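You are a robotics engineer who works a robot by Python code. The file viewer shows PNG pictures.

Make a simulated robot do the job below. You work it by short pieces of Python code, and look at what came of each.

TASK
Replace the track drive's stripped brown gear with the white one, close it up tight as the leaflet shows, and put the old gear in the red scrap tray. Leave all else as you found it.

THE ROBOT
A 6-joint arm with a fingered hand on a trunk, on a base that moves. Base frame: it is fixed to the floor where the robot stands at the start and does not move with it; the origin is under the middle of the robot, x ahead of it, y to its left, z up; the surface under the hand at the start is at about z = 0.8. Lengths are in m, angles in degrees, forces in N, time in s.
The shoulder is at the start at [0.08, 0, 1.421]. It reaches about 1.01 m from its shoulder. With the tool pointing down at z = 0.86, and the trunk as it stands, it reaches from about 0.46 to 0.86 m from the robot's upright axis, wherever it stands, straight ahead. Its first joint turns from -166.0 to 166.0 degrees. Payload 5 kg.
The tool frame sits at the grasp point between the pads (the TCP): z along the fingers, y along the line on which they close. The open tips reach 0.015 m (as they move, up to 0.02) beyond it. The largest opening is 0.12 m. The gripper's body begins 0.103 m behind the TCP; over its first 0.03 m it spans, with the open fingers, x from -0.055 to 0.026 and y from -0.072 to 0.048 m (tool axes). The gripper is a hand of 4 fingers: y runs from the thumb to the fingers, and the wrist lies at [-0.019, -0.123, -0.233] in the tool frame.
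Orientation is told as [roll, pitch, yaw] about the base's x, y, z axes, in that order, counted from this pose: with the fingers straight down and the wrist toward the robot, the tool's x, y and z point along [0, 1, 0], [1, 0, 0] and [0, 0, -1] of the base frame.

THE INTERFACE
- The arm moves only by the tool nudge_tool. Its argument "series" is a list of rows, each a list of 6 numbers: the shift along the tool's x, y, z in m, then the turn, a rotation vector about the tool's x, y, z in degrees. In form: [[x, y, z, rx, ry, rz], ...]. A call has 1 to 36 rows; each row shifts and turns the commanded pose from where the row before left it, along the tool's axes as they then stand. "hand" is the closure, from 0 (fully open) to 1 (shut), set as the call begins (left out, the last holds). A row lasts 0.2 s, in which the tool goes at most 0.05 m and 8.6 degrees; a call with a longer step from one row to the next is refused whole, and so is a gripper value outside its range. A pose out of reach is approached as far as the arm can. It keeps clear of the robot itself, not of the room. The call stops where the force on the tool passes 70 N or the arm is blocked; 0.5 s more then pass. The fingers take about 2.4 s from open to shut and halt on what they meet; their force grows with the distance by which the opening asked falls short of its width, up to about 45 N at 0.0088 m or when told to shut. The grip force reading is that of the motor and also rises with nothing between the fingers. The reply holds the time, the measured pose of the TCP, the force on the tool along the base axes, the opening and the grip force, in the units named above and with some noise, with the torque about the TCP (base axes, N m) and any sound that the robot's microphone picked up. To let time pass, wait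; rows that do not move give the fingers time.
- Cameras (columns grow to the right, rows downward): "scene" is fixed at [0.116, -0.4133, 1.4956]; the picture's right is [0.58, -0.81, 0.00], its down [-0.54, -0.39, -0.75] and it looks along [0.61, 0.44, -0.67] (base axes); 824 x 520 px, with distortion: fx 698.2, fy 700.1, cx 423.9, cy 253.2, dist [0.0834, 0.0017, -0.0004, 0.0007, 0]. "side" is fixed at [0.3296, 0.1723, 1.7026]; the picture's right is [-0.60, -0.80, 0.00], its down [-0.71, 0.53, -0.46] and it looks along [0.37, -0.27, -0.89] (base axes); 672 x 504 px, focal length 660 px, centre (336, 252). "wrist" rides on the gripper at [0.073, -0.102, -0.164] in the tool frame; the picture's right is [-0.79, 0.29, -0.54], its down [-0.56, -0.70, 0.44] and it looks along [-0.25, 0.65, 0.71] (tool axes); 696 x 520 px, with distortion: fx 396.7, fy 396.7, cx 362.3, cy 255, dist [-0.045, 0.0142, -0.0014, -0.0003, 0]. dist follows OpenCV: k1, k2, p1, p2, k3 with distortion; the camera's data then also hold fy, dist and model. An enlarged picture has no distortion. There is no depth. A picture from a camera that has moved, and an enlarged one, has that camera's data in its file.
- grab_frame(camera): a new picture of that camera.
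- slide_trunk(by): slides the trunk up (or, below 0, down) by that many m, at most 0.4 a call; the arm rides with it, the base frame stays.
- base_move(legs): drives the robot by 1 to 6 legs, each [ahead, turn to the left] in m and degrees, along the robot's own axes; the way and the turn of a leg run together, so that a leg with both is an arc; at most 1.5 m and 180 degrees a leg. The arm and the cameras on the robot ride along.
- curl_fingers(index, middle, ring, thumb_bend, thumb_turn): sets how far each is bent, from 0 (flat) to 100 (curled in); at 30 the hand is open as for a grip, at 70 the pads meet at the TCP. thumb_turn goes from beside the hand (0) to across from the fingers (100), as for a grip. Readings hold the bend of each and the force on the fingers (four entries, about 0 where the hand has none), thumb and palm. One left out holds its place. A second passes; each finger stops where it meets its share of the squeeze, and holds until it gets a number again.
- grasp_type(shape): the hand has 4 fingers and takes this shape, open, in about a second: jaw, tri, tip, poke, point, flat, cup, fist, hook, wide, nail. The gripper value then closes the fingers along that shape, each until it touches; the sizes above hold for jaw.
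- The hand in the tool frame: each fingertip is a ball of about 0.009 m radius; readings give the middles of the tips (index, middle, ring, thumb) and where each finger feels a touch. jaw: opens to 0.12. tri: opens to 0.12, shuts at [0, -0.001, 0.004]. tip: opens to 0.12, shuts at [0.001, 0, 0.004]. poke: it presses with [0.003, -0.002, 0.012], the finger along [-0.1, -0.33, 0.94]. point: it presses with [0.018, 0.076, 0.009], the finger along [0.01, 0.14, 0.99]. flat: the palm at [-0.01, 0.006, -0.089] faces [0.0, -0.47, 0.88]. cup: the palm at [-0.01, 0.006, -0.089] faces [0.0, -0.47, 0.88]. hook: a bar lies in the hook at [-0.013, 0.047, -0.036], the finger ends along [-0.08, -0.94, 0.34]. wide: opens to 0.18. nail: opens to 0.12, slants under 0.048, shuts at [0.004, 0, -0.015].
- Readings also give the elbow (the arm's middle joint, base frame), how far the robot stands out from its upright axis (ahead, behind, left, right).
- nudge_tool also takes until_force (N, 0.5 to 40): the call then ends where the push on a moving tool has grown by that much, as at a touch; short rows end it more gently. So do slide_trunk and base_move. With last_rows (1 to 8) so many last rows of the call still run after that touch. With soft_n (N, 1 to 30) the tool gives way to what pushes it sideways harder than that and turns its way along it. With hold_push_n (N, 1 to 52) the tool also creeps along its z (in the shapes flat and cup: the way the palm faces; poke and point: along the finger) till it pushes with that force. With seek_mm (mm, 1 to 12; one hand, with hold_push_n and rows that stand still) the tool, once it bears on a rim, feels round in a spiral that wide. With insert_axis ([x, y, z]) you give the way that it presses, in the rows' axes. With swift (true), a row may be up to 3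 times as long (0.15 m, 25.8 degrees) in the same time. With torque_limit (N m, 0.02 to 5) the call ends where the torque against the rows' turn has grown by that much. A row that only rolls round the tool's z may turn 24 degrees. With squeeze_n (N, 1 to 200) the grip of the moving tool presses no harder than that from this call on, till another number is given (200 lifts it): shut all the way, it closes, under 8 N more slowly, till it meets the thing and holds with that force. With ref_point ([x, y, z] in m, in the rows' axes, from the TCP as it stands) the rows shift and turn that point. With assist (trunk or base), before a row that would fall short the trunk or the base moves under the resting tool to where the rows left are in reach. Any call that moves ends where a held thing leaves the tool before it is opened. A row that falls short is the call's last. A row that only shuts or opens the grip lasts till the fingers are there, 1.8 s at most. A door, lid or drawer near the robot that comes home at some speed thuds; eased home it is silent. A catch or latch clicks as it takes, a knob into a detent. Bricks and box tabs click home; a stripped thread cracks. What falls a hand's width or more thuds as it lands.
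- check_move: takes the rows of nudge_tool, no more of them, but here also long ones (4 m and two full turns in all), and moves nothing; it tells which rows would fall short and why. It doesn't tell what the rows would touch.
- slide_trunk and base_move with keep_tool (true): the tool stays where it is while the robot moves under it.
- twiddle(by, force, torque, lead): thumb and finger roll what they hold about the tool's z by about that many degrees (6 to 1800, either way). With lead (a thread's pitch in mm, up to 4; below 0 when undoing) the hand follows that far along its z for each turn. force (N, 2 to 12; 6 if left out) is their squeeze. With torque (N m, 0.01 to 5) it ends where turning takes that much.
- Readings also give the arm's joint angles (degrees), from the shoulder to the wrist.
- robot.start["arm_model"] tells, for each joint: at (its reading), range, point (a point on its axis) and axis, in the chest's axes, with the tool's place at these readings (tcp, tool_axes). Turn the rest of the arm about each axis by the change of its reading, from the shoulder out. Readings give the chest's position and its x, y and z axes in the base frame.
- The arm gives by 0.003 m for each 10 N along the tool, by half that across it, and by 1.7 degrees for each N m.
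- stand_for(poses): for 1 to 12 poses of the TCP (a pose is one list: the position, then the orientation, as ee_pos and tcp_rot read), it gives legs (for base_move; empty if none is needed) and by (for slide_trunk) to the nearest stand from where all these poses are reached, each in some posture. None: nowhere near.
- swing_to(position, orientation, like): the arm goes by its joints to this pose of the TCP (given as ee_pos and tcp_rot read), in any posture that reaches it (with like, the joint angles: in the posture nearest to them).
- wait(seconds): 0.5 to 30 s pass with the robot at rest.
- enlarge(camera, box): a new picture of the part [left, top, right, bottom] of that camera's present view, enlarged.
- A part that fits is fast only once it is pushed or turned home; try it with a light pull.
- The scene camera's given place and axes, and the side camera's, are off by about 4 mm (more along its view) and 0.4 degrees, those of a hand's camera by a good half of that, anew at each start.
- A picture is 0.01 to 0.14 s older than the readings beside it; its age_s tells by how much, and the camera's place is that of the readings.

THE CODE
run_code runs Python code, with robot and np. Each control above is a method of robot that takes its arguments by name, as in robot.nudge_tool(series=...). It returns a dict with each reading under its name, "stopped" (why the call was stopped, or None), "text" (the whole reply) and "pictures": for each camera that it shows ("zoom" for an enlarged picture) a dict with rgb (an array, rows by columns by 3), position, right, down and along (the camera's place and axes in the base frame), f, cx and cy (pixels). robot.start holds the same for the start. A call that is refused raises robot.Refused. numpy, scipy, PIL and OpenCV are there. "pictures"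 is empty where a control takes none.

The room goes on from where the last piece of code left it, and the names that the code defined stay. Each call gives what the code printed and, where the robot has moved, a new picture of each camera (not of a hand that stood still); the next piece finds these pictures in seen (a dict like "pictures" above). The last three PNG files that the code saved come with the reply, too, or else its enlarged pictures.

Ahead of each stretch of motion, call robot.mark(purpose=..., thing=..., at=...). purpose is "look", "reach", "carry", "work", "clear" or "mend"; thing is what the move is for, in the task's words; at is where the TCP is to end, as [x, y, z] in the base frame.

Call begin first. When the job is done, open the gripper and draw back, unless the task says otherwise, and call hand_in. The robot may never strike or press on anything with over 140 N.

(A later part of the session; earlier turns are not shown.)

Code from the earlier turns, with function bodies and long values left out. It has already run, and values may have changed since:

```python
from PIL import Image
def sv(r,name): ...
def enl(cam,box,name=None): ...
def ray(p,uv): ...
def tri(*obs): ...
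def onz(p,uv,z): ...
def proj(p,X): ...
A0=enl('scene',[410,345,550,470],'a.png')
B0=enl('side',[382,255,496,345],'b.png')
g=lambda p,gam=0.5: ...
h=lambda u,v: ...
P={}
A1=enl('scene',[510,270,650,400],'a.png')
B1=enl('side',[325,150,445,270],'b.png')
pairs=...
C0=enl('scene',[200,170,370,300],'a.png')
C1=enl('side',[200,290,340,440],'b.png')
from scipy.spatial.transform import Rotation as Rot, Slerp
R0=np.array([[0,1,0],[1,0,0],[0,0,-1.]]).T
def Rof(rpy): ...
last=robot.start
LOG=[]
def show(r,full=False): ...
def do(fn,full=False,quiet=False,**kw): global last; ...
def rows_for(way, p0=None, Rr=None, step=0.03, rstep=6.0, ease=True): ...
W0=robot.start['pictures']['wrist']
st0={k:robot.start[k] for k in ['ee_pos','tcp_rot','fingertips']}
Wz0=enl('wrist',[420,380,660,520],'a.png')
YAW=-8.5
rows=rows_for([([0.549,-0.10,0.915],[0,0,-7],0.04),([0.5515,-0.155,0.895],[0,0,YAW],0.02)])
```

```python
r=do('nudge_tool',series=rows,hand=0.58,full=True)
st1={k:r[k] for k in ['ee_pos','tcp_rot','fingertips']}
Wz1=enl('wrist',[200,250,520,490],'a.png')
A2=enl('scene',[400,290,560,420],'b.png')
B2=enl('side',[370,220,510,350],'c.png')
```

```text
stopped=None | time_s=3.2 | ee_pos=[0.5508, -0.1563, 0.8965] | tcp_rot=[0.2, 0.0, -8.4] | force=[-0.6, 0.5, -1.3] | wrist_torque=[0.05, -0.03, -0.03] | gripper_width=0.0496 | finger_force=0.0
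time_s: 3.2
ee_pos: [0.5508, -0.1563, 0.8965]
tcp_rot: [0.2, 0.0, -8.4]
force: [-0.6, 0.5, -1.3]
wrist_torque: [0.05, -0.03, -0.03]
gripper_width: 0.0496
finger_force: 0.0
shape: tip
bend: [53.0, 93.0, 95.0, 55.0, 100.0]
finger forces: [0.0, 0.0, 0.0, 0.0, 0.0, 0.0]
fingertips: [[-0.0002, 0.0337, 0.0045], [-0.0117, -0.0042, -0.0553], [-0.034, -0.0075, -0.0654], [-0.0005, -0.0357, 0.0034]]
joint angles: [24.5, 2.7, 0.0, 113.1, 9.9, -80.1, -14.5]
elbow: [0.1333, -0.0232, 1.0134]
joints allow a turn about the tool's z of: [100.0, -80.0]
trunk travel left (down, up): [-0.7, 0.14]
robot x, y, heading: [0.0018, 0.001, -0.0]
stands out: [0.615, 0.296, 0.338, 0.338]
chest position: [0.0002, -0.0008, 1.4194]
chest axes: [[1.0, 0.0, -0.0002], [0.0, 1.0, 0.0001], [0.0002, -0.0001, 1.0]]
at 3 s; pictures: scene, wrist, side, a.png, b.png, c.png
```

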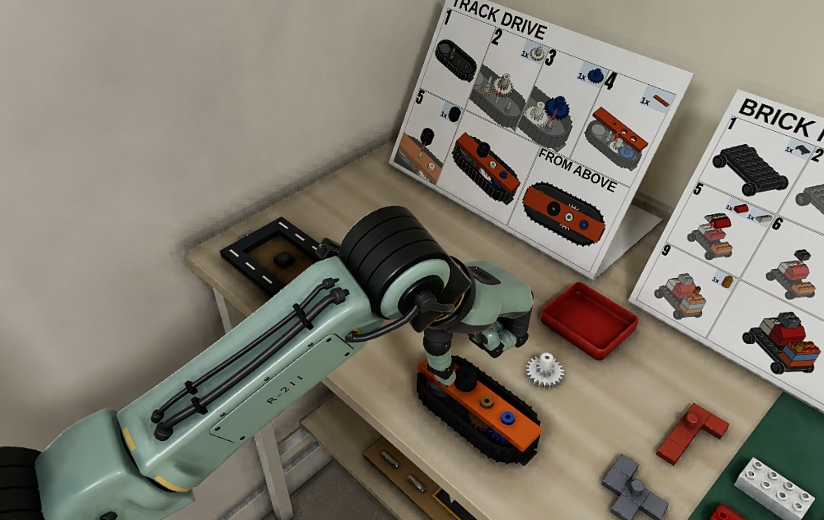

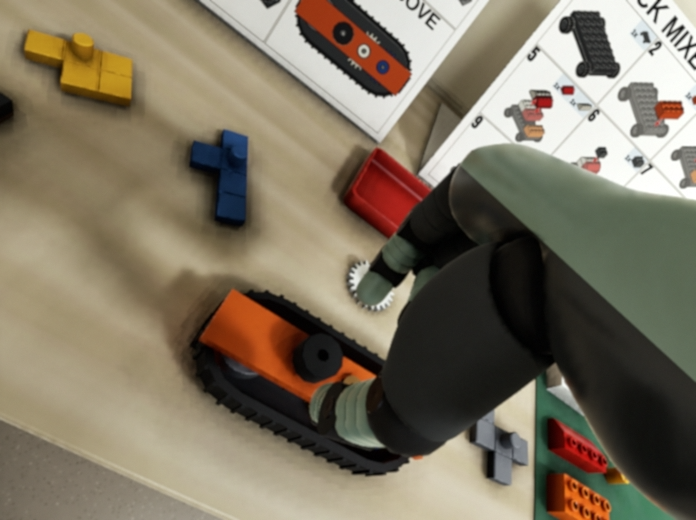

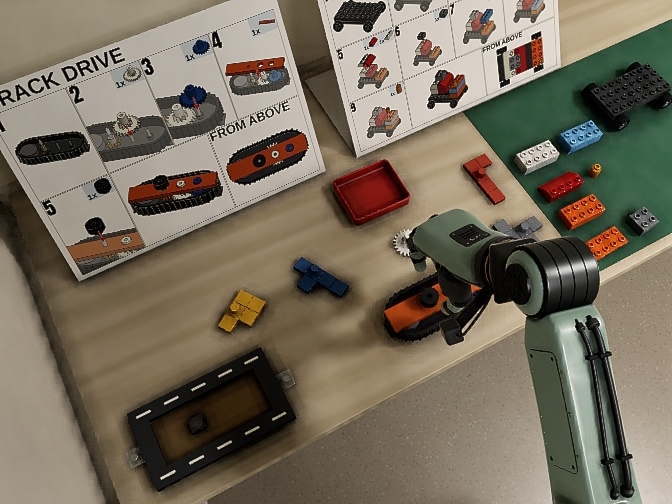

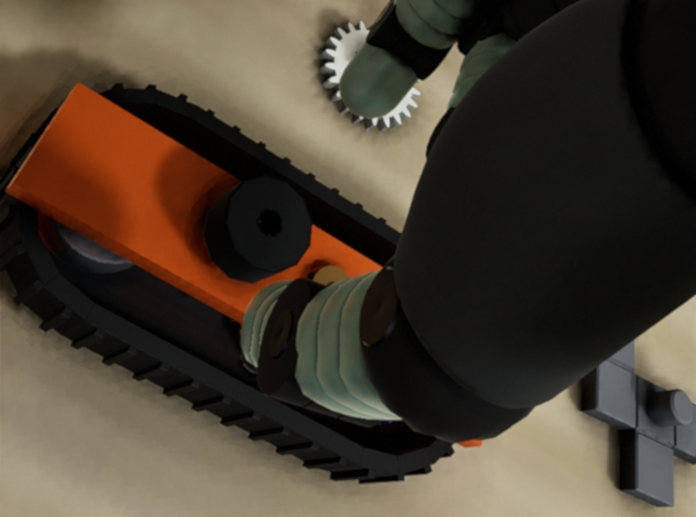

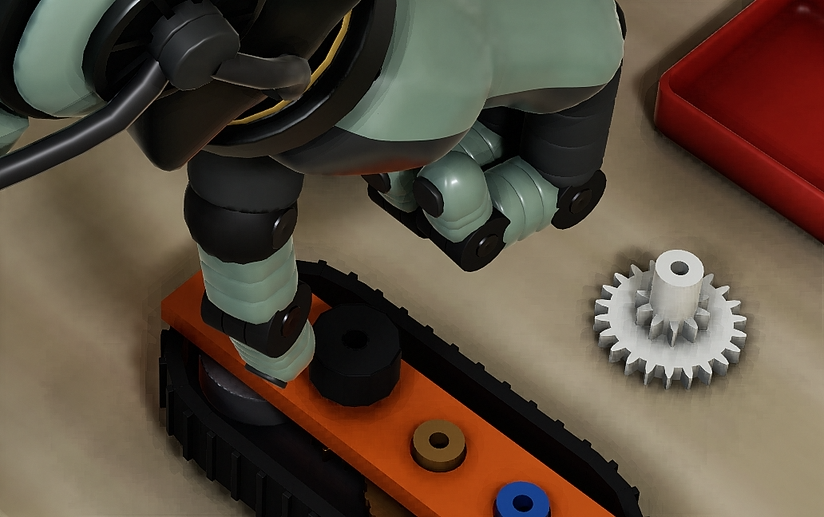

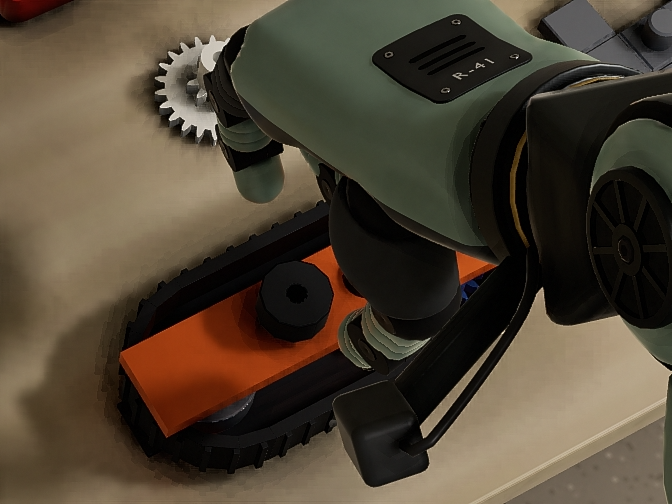

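```python
from PIL import ImageDraw
def tipsW(s):
    R=Rof(s['tcp_rot']);return [np.array(s['ee_pos'])+R@np.array(t) for t in s['fingertips']]
def overlay(p,balls=(),pts=(),name='a.png',gam=.6,sc=1,polys=()):
    im=Image.fromarray(g(p,gam))
    if sc!=1: im=im.resize((int(im.width*sc),int(im.height*sc)),Image.LANCZOS)
    d=ImageDraw.Draw(im); S=lambda uv:(np.array(uv)+.5)*sc-.5
    for X,rad in balls:
        v=X-p['position'];v/=np.linalg.norm(v);a=np.cross(v,[0,0,1]);a/=np.linalg.norm(a);b=np.cross(v,a)
        for t in np.linspace(0,2*np.pi,48):
            u=S(proj(p,X+rad*(a*np.cos(t)+b*np.sin(t))));d.ellipse([u[0]-1,u[1]-1,u[0]+1,u[1]+1],fill=(255,0,255))
    for X in pts:
        u=S(proj(p,X));d.line([u[0]-6,u[1],u[0]+6,u[1]],fill=(0,255,0));d.line([u[0],u[1]-6,u[0],u[1]+6],fill=(0,255,0))
    for poly in polys:
        for X in poly:
            u=S(proj(p,X));d.ellipse([u[0]-1,u[1]-1,u[0]+1,u[1]+1],fill=(0,255,255))
    im.save(name)
T1=tipsW(st1)
Wz2=enl('wrist',[290,260,430,400]); A3=enl('scene',[410,330,500,410]); B3=enl('side',[400,240,480,320])
for p,n in [(Wz2,'a.png'),(A3,'b.png'),(B3,'c.png')]:
    overlay(p,[(T1[0],.009),(T1[3],.009)],[T1[0],T1[3],P['nut']],n,sc=1.5)
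    print(n,[(proj(p,X)+.5)*1.5-.5 for X in (T1[0],T1[3],P['nut'])],p['f'])
```

```text
a.png [array([586.5397, 169.2764]), array([370.133 , 801.0621]), array([305.6009, 526.4534])] 1452.3
b.png [array([911.3494, 107.5645]), array([506.9675, 443.1119]), array([699.8441, 451.0732])] 4551.5
c.png [array([323.5505, 220.3822]), array([585.0864, 605.8347]), array([405.4272, 506.8484])] 4155.6
at 3 s; pictures: a.png, b.png, c.png
```

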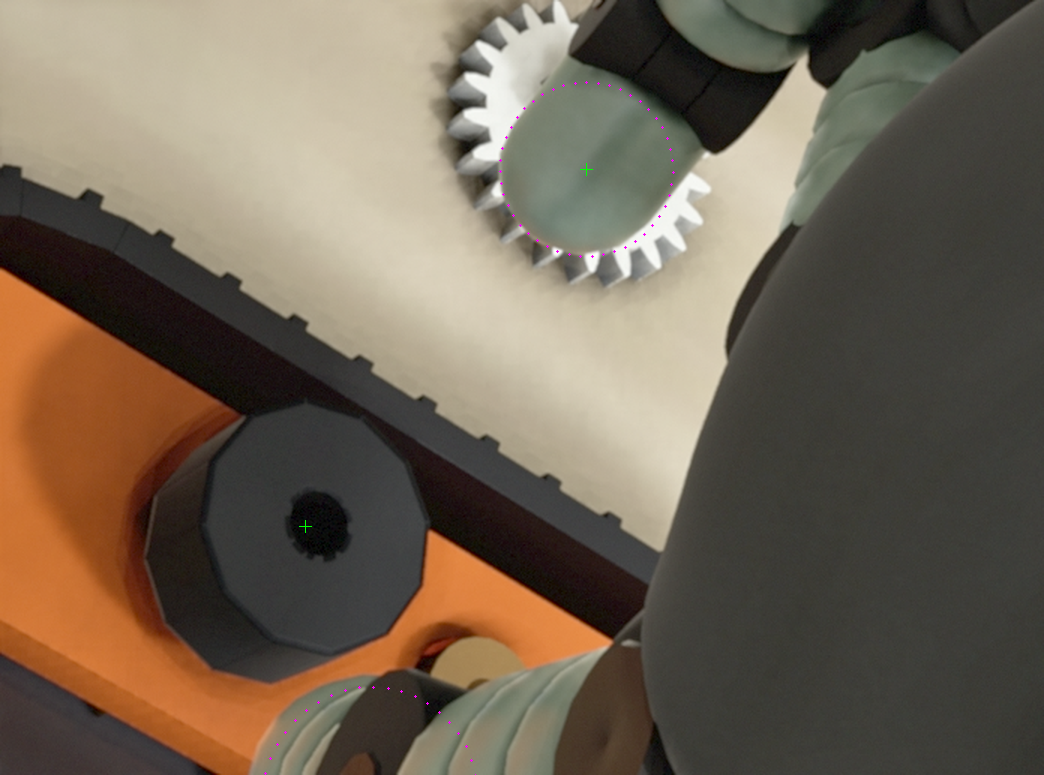

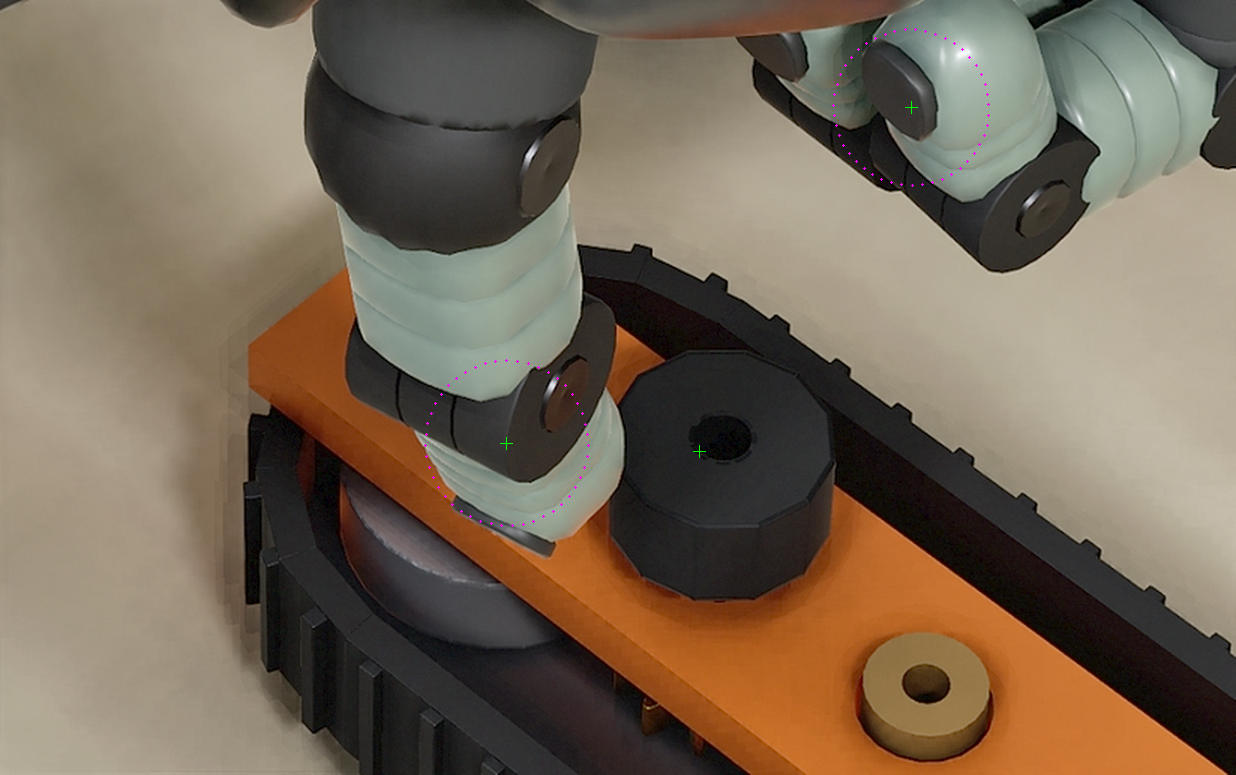

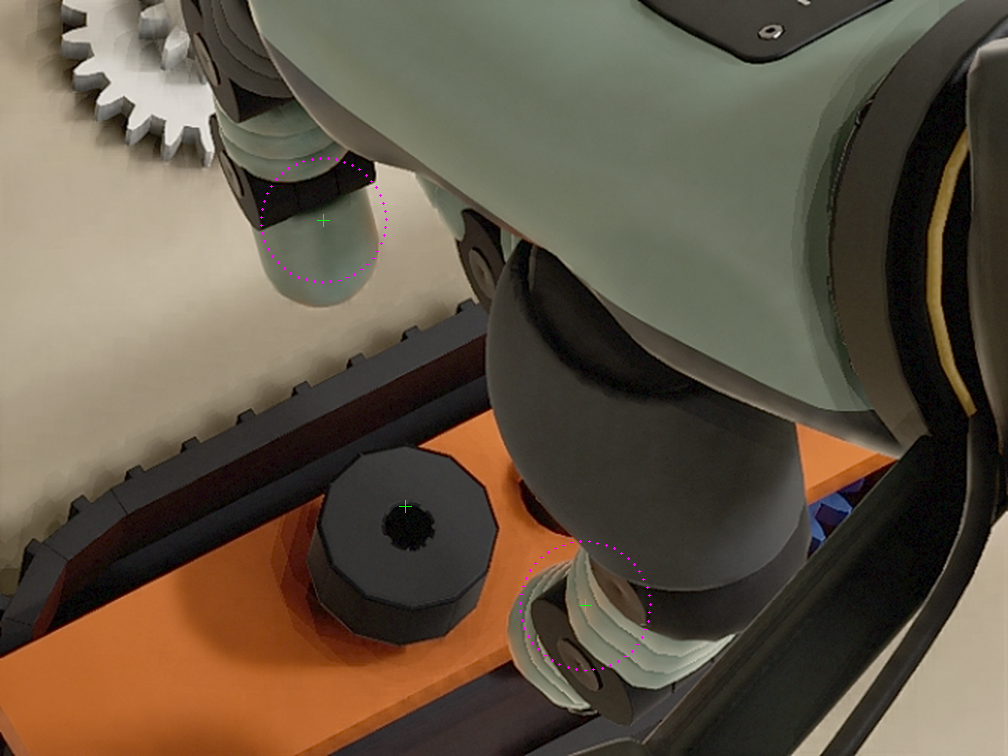

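```python
from scipy.optimize import least_squares
hs=lambda u,v,s:((u+.5)/s-.5,(v+.5)/s-.5)
def tag(p,cam,s=None):
    p['cam']=cam
    if s is not None: p['Rt']=Rof(s['tcp_rot'])
    return p
for p in (A0,A1,A2,A3,C0): tag(p,'scene')
for p in (B0,B1,B2,B3,C1): tag(p,'side')
tag(Wz0,'wrist',st0);tag(W0,'wrist',st0);tag(Wz1,'wrist',st1);tag(Wz2,'wrist',st1)
CAL={'scene':np.zeros(6),'side':np.zeros(6),'wrist':np.zeros(6)}
def corr(p,cal=None):
    c=(CAL if cal is None else cal)[p['cam']]
    Rc=np.array([p['right'],p['down'],p['along']]).T
    U,_,Vt=np.linalg.svd(Rc);Rc=U@Vt
    q=dict(p);q['position']=p['position']+Rc@c[:3]
    Rn=Rc@Rot.from_rotvec(c[3:]).as_matrix()
    q['right'],q['down'],q['along']=Rn.T
    return q
OBS=[] # (pic, name, uv, sigma_px)
for k,(a,b) in {'barFL':((462,43),(60,627)),'barNL':((300,175),(197,850)),'barFR':((1341,692),(1118,90)),'barNR':((1181,849),(1265,296)),
'nut':((704,251),(570,456)),'brown':((880,463),(769,397)),'blue':((1055,594),(971,293))}.items():
    OBS+=[(A0,k,h(*a),.7),(B0,k,h(*b),.7)]
OBS+=[(A0,'white',h(1383,102),.7),(B1,'white',h(882,712),.7)]
OBS+=[(Wz0,'white',(431,215),1.5),(Wz0,'nut',(433,461),2),(Wz0,'barFL',(243,293),2),(Wz0,'barNL',(223,404),2)]
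OBS+=[(Wz2,'nut',hs(318,524,1.5),1.5),(Wz1,'barFL',(80,83),1.5),(Wz1,'barNL',(7,190),1.5)]
FIX={'i1':(T1[0],.0004)}
OBS+=[(Wz2,'i1',hs(585,168,1.5),2),(B3,'i1',hs(320,247,1.5),2)]
P['i1']=T1[0]
def BA(extra=None,verbose=True):
    names=sorted({o[1] for o in OBS}); 
    pics=[]
    for o in OBS:
        if o[0]['cam']=='wrist' and not any(np.allclose(o[0]['position'],q,atol=5e-4) for q in pics): pics.append(o[0]['position'])
    pid=lambda p:[i for i,q in enumerate(pics) if np.allclose(p['position'],q,atol=5e-4)][0]
    x0=np.concatenate([CAL['scene'],CAL['side'],CAL['wrist']]+[P[n] for n in names]+[np.zeros(6*len(pics))])
    def un(x): return {'scene':x[:6],'side':x[6:12],'wrist':x[12:18]},{n:x[18+3*i:21+3*i] for i,n in enumerate(names)},x[18+3*len(names):].reshape(-1,6)
    def f(x):
        cal,Q,J=un(x);res=[]
        for p,n,uv,s in OBS:
            c=cal if p['cam']!='wrist' else {'wrist':cal['wrist']+J[pid(p)]}
            res+=list((proj(corr(p,c),Q[n])-uv)/s)
        for c,k in (('scene',1),('side',1),('wrist',.55)):
            res+=list(cal[c][:3]/(k*np.array([.003,.003,.006])))+list(cal[c][3:]/(k*np.radians(.3)))
        for j in J: res+=list(j[:3]/.0003)+list(j[3:]/np.radians(.07))
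        for n,(X,s) in FIX.items(): res+=list((Q[n]-X)/s)
        zs=[Q[n][2] for n in ('barFL','barNL','barFR','barNR')];res+=list((zs-np.mean(zs))/.0002)
        if extra: res+=list(extra(Q))
        return np.array(res)
    s=least_squares(f,x0,x_scale=.001);cal,Q,J=un(s.x);cov=np.linalg.inv(s.jac.T@s.jac);sd=np.sqrt(np.diag(cov))
    CAL.update(cal);P.update(Q)
    if verbose:
        print('cost',2*s.cost,len(s.fun)-len(x0));print({k:(v[:3]*1000,np.degrees(v[3:])) for k,v in cal.items()})
        for i,n in enumerate(names): print(n,Q[n],sd[18+3*i:21+3*i]*1000)
        print([ (o[0]['cam'],o[1],np.round(s.fun[2*i:2*i+2],1).tolist()) for i,o in enumerate(OBS) if np.abs(s.fun[2*i:2*i+2]).max()>1.5])
BA()
```

```text
cost 30.375013559073196 30
{'scene': (array([-0.2435, -0.7   , -4.0191]), array([-0.0225, -0.1778, -0.0743])), 'side': (array([-0.0315, -0.7479,  1.1414]), array([ 0.1762,  0.0436, -0.0927])), 'wrist': (array([0.1045, 0.1236, 2.1225]), array([-0.0546,  0.0287,  0.1403]))}
barFL [ 0.5768 -0.0969  0.8388] [0.9381 0.7861 1.5772]
barFR [ 0.5539 -0.2553  0.8387] [0.9229 0.9918 1.5865]
barNL [ 0.5431 -0.0919  0.8386] [0.9042 0.771  1.5714]
barNR [ 0.5205 -0.2503  0.8388] [0.9006 0.9674 1.5835]
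blue [ 0.5422 -0.2181  0.8431] [0.8941 0.8978 1.5964]
brown [ 0.5466 -0.1877  0.8429] [0.8878 0.843  1.5892]
i1 [ 0.5841 -0.1614  0.892 ] [0.3915 0.3894 0.394 ]
nut [ 0.551  -0.1553  0.8602] [0.871  0.7902 1.5092]
white [ 0.6539 -0.2085  0.8291] [1.0982 0.9803 1.7135]
[('wrist', 'barFL', [-2.1, 0.6]), ('wrist', 'barNL', [2.1, -3.1])]
at 3 s; pictures: none, as the robot has not moved
```

```python
a0=corr(A0);b0=corr(B0);a1=corr(A1);b1=corr(B1)
def zat(p,uv,xy):
    o,d=ray(p,uv);t=((np.array(xy)-o[:2])@d[:2])/(d[:2]@d[:2]);return (o+t*d)
print('bar bottom',zat(a0,h(1180,886),P['barNR'][:2]),zat(a0,h(300,208),P['barNL'][:2]))
zt=P['nut'][2]
for uv in [(685,329),(734,329),(779,305),(802,265),(609,250),(640,310)]:
    X=onz(a0,h(*uv),zt);print('nut vertex',X,np.linalg.norm(X-P['nut']))
X=onz(a0,h(685,329),zt);print('nut skirt bottom',zat(a0,h(682,390),X[:2]))
for uv in [(824,463),(936,465)]:
    print('hub r',np.linalg.norm(onz(a0,h(*uv),P['brown'][2])-P['brown']))
for uv in [(860,463),(901,463)]:
    print('bore r',np.linalg.norm(onz(a0,h(*uv),P['brown'][2])-P['brown']))
for uv in [(820,478),(939,480)]:
    X=onz(a0,h(*uv),.8387);print('bar hole r',np.linalg.norm(X[:2]-P['brown'][:2]))
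print('wall',tri((a0,h(895,791)),(b0,h(1087,532))),tri((a0,h(876,814)),(b0,h(1108,557))))
print('foot',onz(a0,h(1189,997),.80),onz(a0,h(1296,888),.802))
# white gear
print('white big tip',zat(a1,h(543,905),P['white'][:2]-.022*np.array([.93,.36])))
for z in (.805,.806,.807):
    L=onz(a1,h(394,795),z);Rr=onz(a1,h(699,797),z);print(z,np.linalg.norm(L-Rr),(L+Rr)/2)
for z in (.812,.813,.814):
    L=onz(a1,h(481,777),z);Rr=onz(a1,h(625,787),z);print(z,np.linalg.norm(L-Rr),(L+Rr)/2)
def circ(c,r,z,n=40): return [np.array([c[0]+r*np.cos(t),c[1]+r*np.sin(t),z]) for t in np.linspace(0,2*np.pi,n)]
w=P['white']
A4=corr(tag(enl('scene',[520,345,572,395]),'scene'))
overlay(A4,polys=[circ(w,.0225,.800),circ(w,.0225,.806),circ(w,.011,.813),circ(w,.007,w[2])],name='a.png',gam=1,sc=1.5)
```

```text
bar bottom [ 0.5208 -0.2508  0.8306] [ 0.5431 -0.092   0.8312]
nut vertex [ 0.5383 -0.1606  0.8602] 0.013733772237809909
nut vertex [ 0.5422 -0.1659  0.8602] 0.013800789182131446
nut vertex [ 0.5492 -0.1687  0.8602] 0.013492079720819011
nut vertex [ 0.5568 -0.1675  0.8602] 0.013505328382643286
nut vertex [ 0.5434 -0.1447  0.8602] 0.013049725419187811
nut vertex [ 0.5374 -0.1538  0.8602] 0.013676478332847092
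nut skirt bottom [ 0.5384 -0.1606  0.8468]
hub r 0.0076680334771679105
hub r 0.007570944692262753
bore r 0.00276485725961659
bore r 0.0028197049167091996
bar hole r 0.007980387427584116
bar hole r 0.008294442765613051
wall (array([ 0.5112, -0.2132,  0.8306]), [3.365859337043738e-05, 3.365859337040929e-05]) (array([ 0.5069, -0.213 ,  0.8305]), [0.00013969208308766245, 0.0001396920830875665])
foot [ 0.5253 -0.2528  0.8   ] [ 0.5472 -0.2567  0.802 ]
white big tip [ 0.6343 -0.2184  0.8054]
0.805 0.047779900405391984 [ 0.6537 -0.2085  0.805 ]
0.806 0.04771103324203864 [ 0.6529 -0.2088  0.806 ]
0.807 0.04764216607868551 [ 0.6521 -0.2091  0.807 ]
0.812 0.022240907246840018 [ 0.6513 -0.21    0.812 ]
0.813 0.022208523769965797 [ 0.6505 -0.2103  0.813 ]
0.814 0.022176140293091482 [ 0.6497 -0.2106  0.814 ]
at 3 s; pictures: a.png
```

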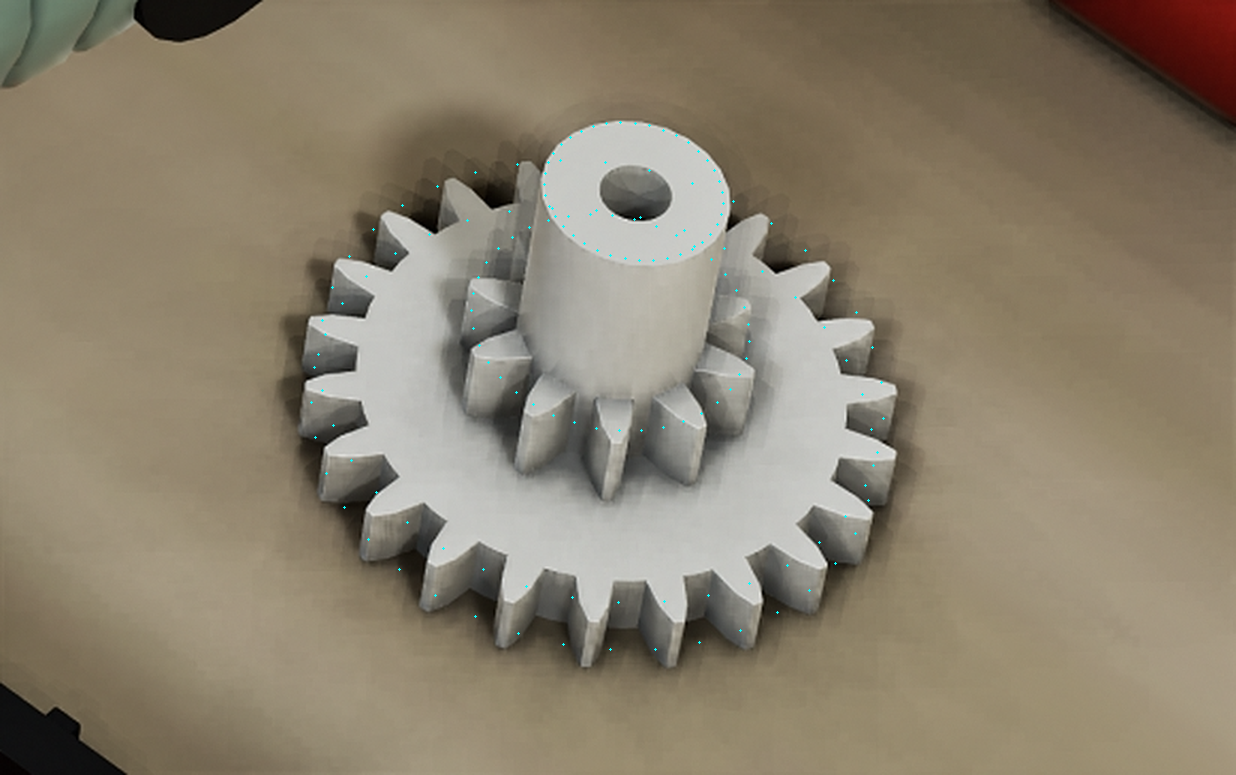

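```python
print(Wz1['position'],Wz2['position'],seen['wrist']['position'])
N=P['nut'].copy()
tgt=[N[0]+.0004,N[1],0.8572]
robot.mark(purpose='reach',thing='black thumb nut',at=[float(x) for x in tgt])
r=do('nudge_tool',series=rows_for([(tgt,[0,0,YAW],0.012)]),hand=0.67,full=True)
def look(boxes=None,gam=.6):
    b=boxes or {}
    out={}
    for cam,box,n in (('wrist',b.get('wrist',[270,260,450,400]),'a.png'),('scene',b.get('scene',[420,335,530,440]),'b.png'),('side',b.get('side',[390,250,490,335]),'c.png')):
        p=tag(enl(cam,box),cam);out[cam]=p;Image.fromarray(g(p,gam)).save(n)
    return out
L=look()
```

```text
[ 0.4606 -0.0698  1.0602] [ 0.4606 -0.0698  1.0602] [ 0.4606 -0.0698  1.0602]
stopped=None | time_s=4.5 | ee_pos=[0.5517, -0.1541, 0.8555] | tcp_rot=[-0.2, -0.1, -8.5] | force=[0.3, -0.4, 0.7] | wrist_torque=[0.01, 0.03, 0.05] | gripper_width=0.0407 | finger_force=0.2
time_s: 4.5
ee_pos: [0.5517, -0.1541, 0.8555]
tcp_rot: [-0.2, -0.1, -8.5]
force: [0.3, -0.4, 0.7]
wrist_torque: [0.01, 0.03, 0.05]
gripper_width: 0.0407
finger_force: 0.2
shape: tip
bend: [56.0, 93.0, 95.0, 57.0, 100.0]
finger forces: [0.0, 0.0, 0.1, 0.0, 0.0, 0.0]
fingertips: [[0.001, 0.0293, 0.0053], [-0.0107, -0.0038, -0.0553], [-0.034, -0.0075, -0.0654], [-0.0002, -0.0299, 0.003]]
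joint angles: [23.8, 0.9, 0.0, 108.0, 9.5, -72.8, -15.3]
elbow: [0.1193, -0.0171, 1.0121]
joints allow a turn about the tool's z of: [110.0, -100.0]
trunk travel left (down, up): [-0.7, 0.14]
robot x, y, heading: [0.0018, 0.001, -0.0]
stands out: [0.613, 0.296, 0.338, 0.338]
chest position: [0.0001, -0.0007, 1.4194]
chest axes: [[1.0, 0.0, -0.0001], [0.0, 1.0, 0.0001], [0.0001, -0.0001, 1.0]]
at 4 s; pictures: scene, wrist, side, a.png, b.png, c.png
```

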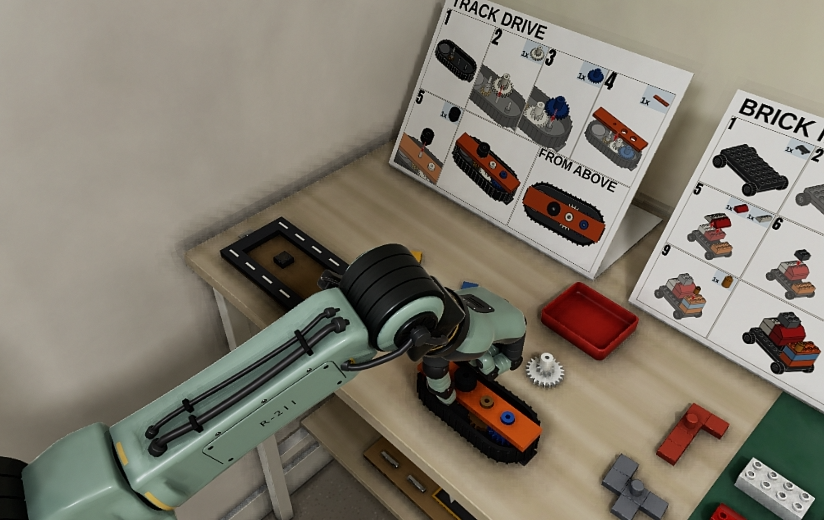

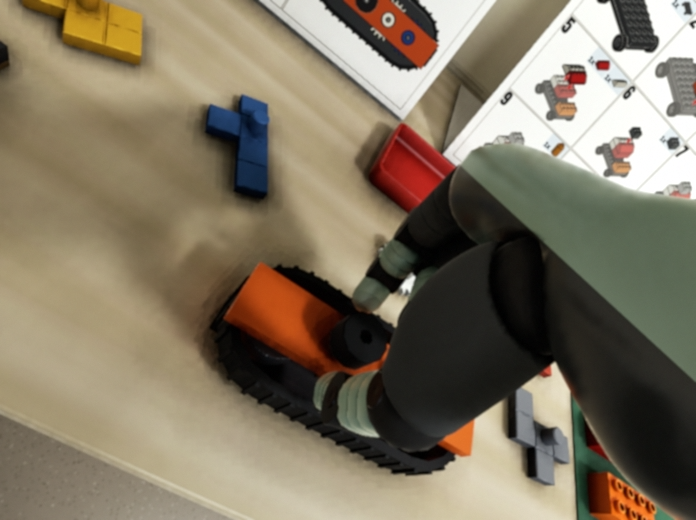

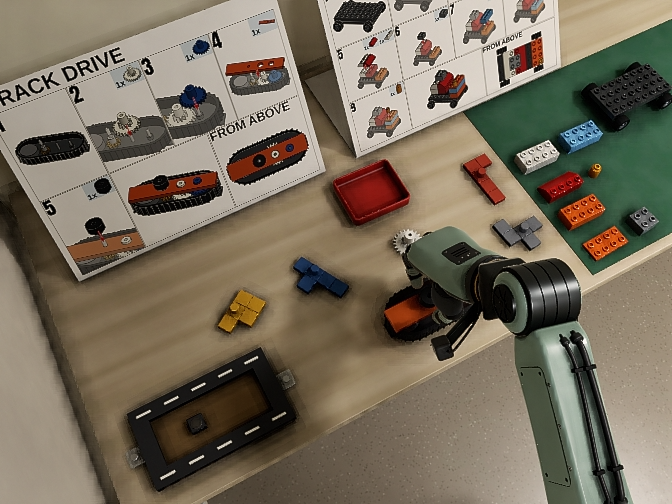

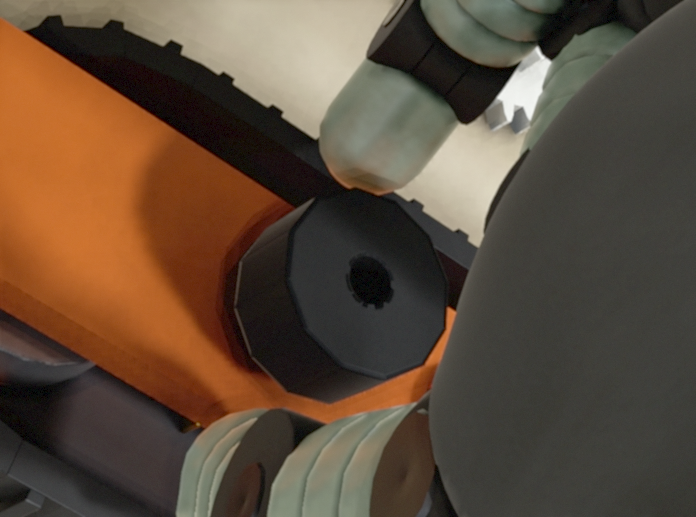

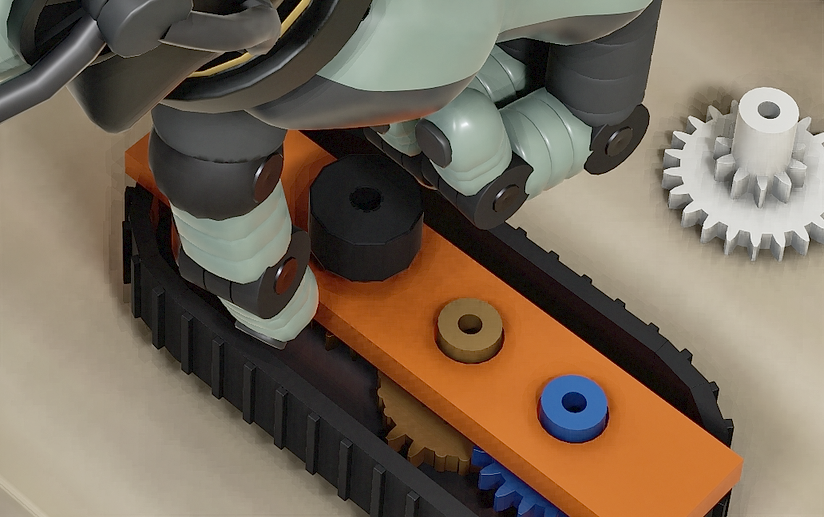

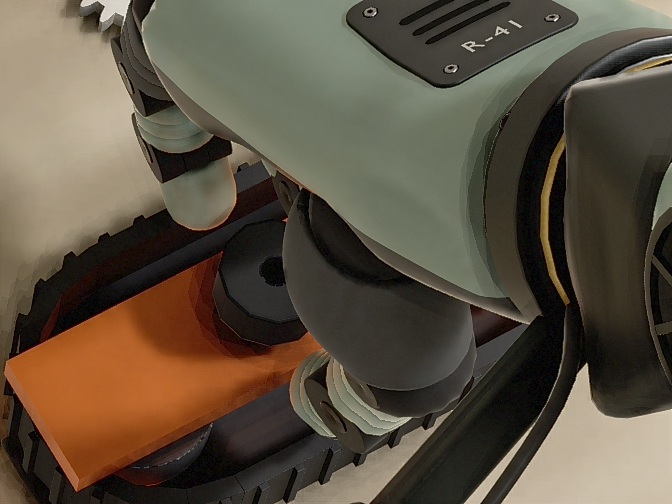

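```python
st2={k:last[k] for k in ['ee_pos','tcp_rot','fingertips']};T2=tipsW(st2)
w=corr(L['wrist']);print(proj(w,P['nut']),proj(w,T2[0]),w['f'])
overlay(w,[(T2[0],.009),(T2[3],.009)],[T2[0],T2[3],P['nut']],'a.png',sc=1.5)
OBS+=[(L['wrist'],'nut',(370,281),1.5)]
BA()
```

```text
[373.1406 284.6589] [379.1295 134.0288] 1450.5
cost 31.494998304992208 32
{'scene': (array([-0.2371, -0.7367, -3.6808]), array([-0.0247, -0.1799, -0.0781])), 'side': (array([ 0.013 , -0.7428,  1.4602]), array([ 0.1747,  0.0395, -0.0978])), 'wrist': (array([0.3329, 0.3891, 2.1081]), array([-0.0274,  0.0136,  0.1516]))}
barFL [ 0.5768 -0.0968  0.8388] [0.9322 0.7831 1.5506]
barFR [ 0.5539 -0.2552  0.8387] [0.9207 0.9819 1.5594]
barNL [ 0.5431 -0.0919  0.8387] [0.8991 0.7688 1.545 ]
barNR [ 0.5206 -0.2502  0.8388] [0.8982 0.9587 1.5565]
blue [ 0.5422 -0.218   0.8432] [0.8914 0.8898 1.5693]
brown [ 0.5466 -0.1877  0.843 ] [0.8846 0.8364 1.5622]
i1 [ 0.5841 -0.1614  0.892 ] [0.3913 0.3891 0.3939]
nut [ 0.5511 -0.1552  0.8602] [0.8669 0.7841 1.4796]
white [ 0.6539 -0.2084  0.8292] [1.0927 0.9701 1.6829]
[('wrist', 'barFL', [-2.1, 0.6]), ('wrist', 'barNL', [2.1, -3.1])]
at 4 s; pictures: a.png
```

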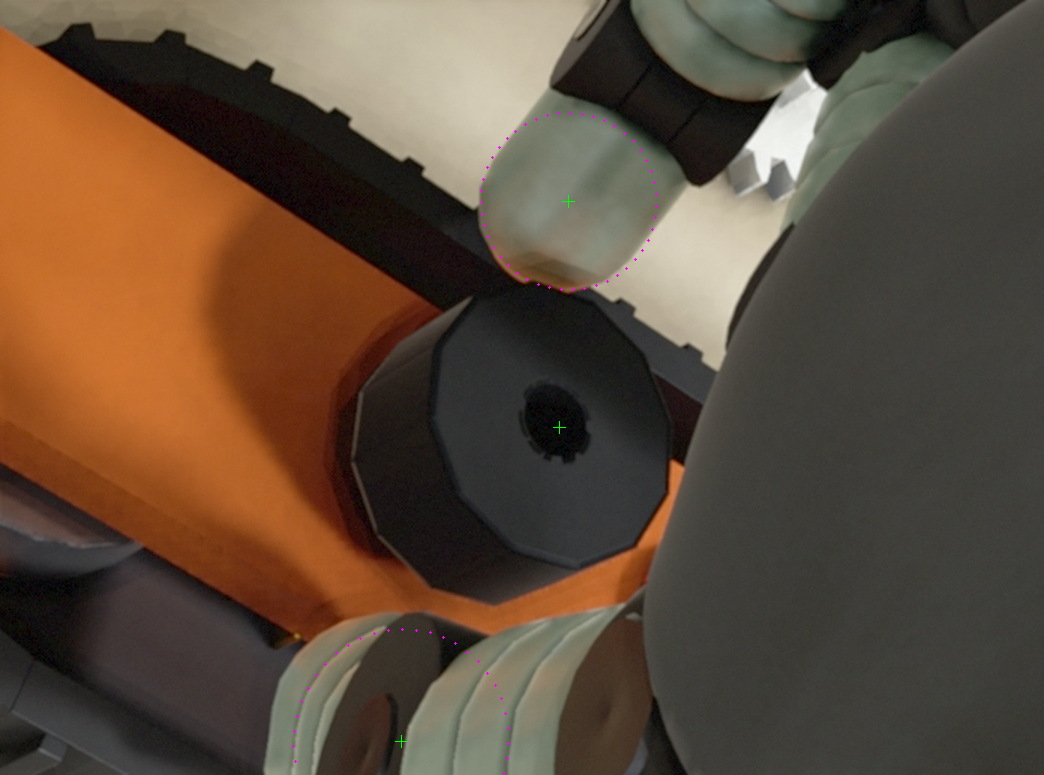

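```python
tgt=[0.5511,-0.1555,0.8572]
r=do('nudge_tool',series=rows_for([(tgt,[0,0,YAW],0.012)]),hand=0.73)
robot.mark(purpose='work',thing='black thumb nut',at=[0.5511,-0.1555,0.859])
r=do('twiddle',by=-360,lead=-1.5,force=8,full=True)
L=look()
```

```text
stopped=None | time_s=5.1 | ee_pos=[0.5517, -0.1554, 0.8572] | tcp_rot=[-0.2, -0.2, -8.5] | force=[0.9, 0.1, 1.0] | wrist_torque=[-0.05, -0.02, 0.0] | gripper_width=0.0328 | finger_force=0.0
stopped=None | time_s=49.6 | ee_pos=[0.5511, -0.1536, 0.8601] | tcp_rot=[-0.4, -0.1, 51.5] | force=[-1.0, -0.3, 0.0] | wrist_torque=[0.01, 0.0, 0.02] | gripper_width=0.0298 | finger_force=0.0
time_s: 49.6
ee_pos: [0.5511, -0.1536, 0.8601]
tcp_rot: [-0.4, -0.1, 51.5]
force: [-1.0, -0.3, 0.0]
mean force: [-0.01, 0.26, 0.0]
wrist_torque: [0.01, 0.0, 0.02]
gripper_width: 0.0298
finger_force: 0.0
shape: tip
bend: [57.0, 93.0, 95.0, 60.0, 100.0]
finger forces: [0.0, 0.0, 0.0, 0.1, 0.0, 0.0]
fingertips: [[0.0009, 0.0262, 0.0055], [-0.0115, -0.005, -0.0555], [-0.0332, -0.0086, -0.066], [-0.0006, -0.0269, 0.0046]]
joint angles: [32.6, 15.7, 0.0, 89.9, 37.3, -98.5, -76.1]
elbow: [0.2042, -0.0794, 1.042]
trunk travel left (down, up): [-0.7, 0.14]
robot x, y, heading: [0.0018, 0.001, -0.0]
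stands out: [0.621, 0.296, 0.338, 0.338]
chest position: [0.0001, -0.0007, 1.4194]
chest axes: [[1.0, 0.0, 0.0], [0.0, 1.0, 0.0001], [0.0, -0.0001, 1.0]]
fingers rolled: -360.0
strokes: 4
at 50 s; pictures: scene, wrist, side, a.png, b.png, c.png
```

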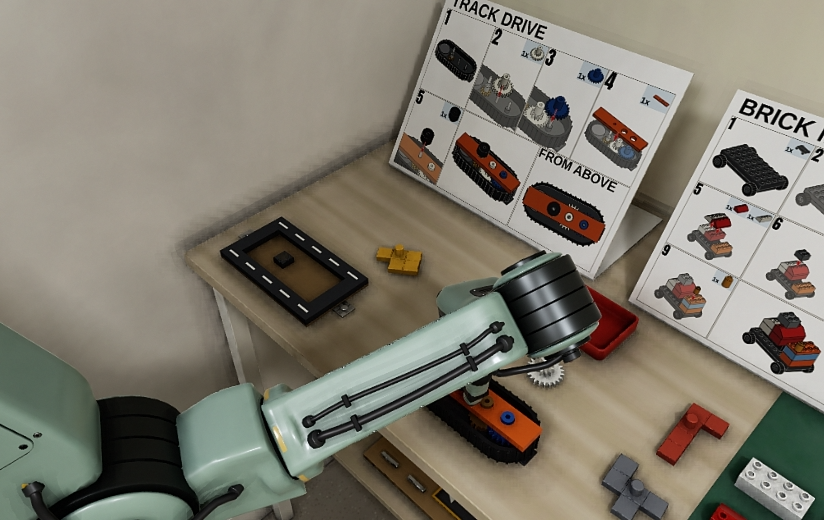

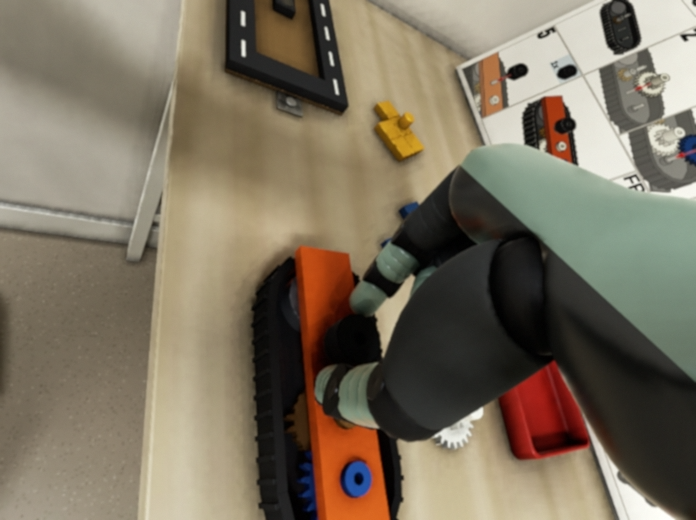

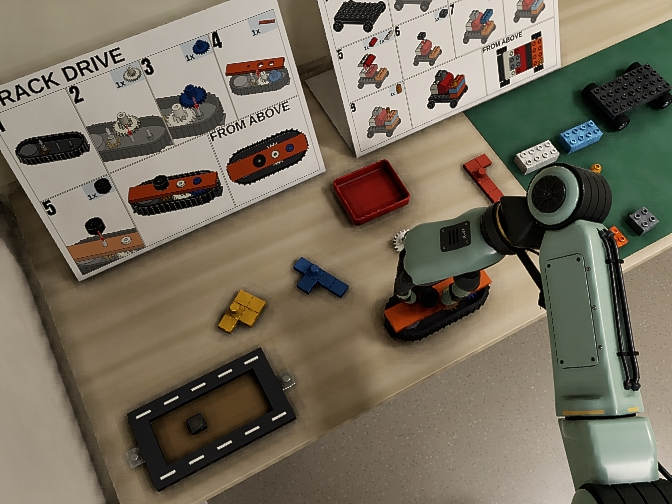

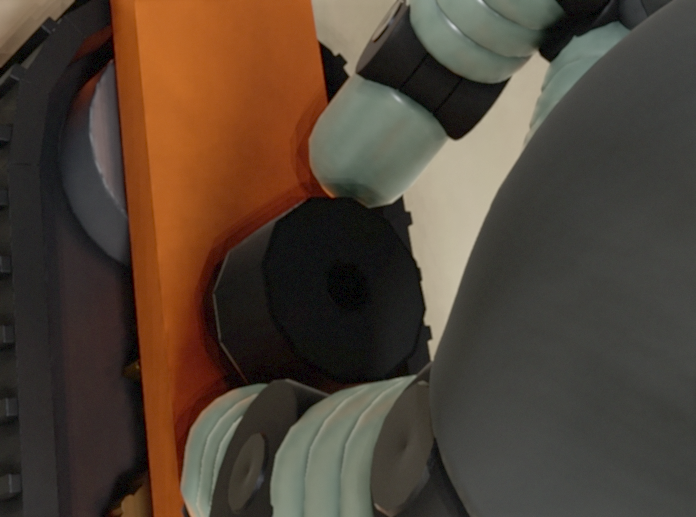

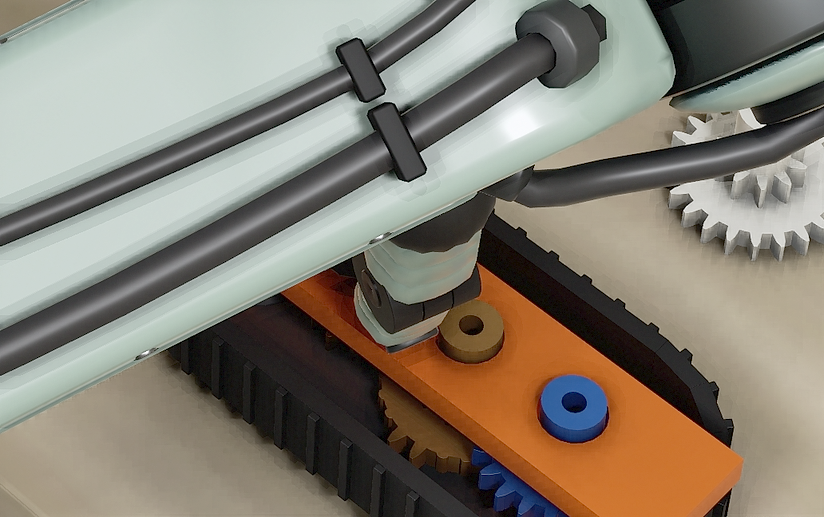

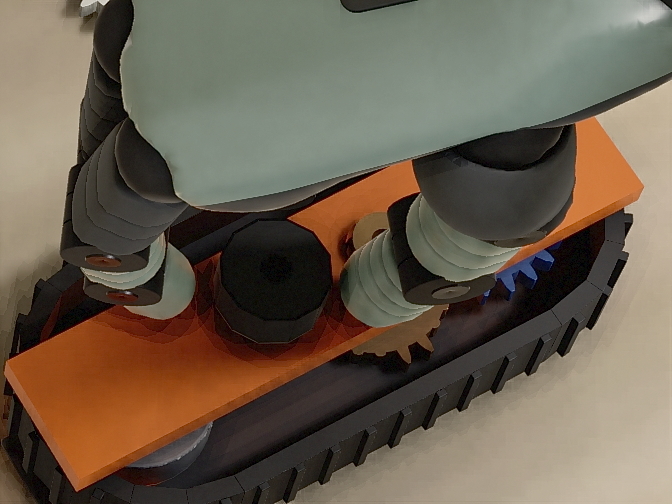

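```python
st3={k:last[k] for k in ['ee_pos','tcp_rot','fingertips']};T3=tipsW(st3)
Bn=tag(enl('side',[410,280,450,315]),'side');Wn=tag(enl('wrist',[240,230,420,520]),'wrist');Wn2=tag(enl('wrist',[310,295,400,385]),'wrist')
overlay(corr(Bn),pts=[P['nut']+[0,0,dz] for dz in (0,.002)],polys=[circ(P['nut'],.0135,P['nut'][2])],name='a.png',gam=.4,sc=1.5)
overlay(corr(Wn),pts=[P[k] for k in ('blue','barFL','barNL','nut')],name='b.png',gam=.5,sc=2)
overlay(corr(Wn2),pts=[P['nut']+[0,0,dz] for dz in (0,.002)],polys=[circ(P['nut'],.0135,P['nut'][2])],name='c.png',gam=.35,sc=1.5)
```

```text
at 50 s; pictures: a.png, b.png, c.png
```

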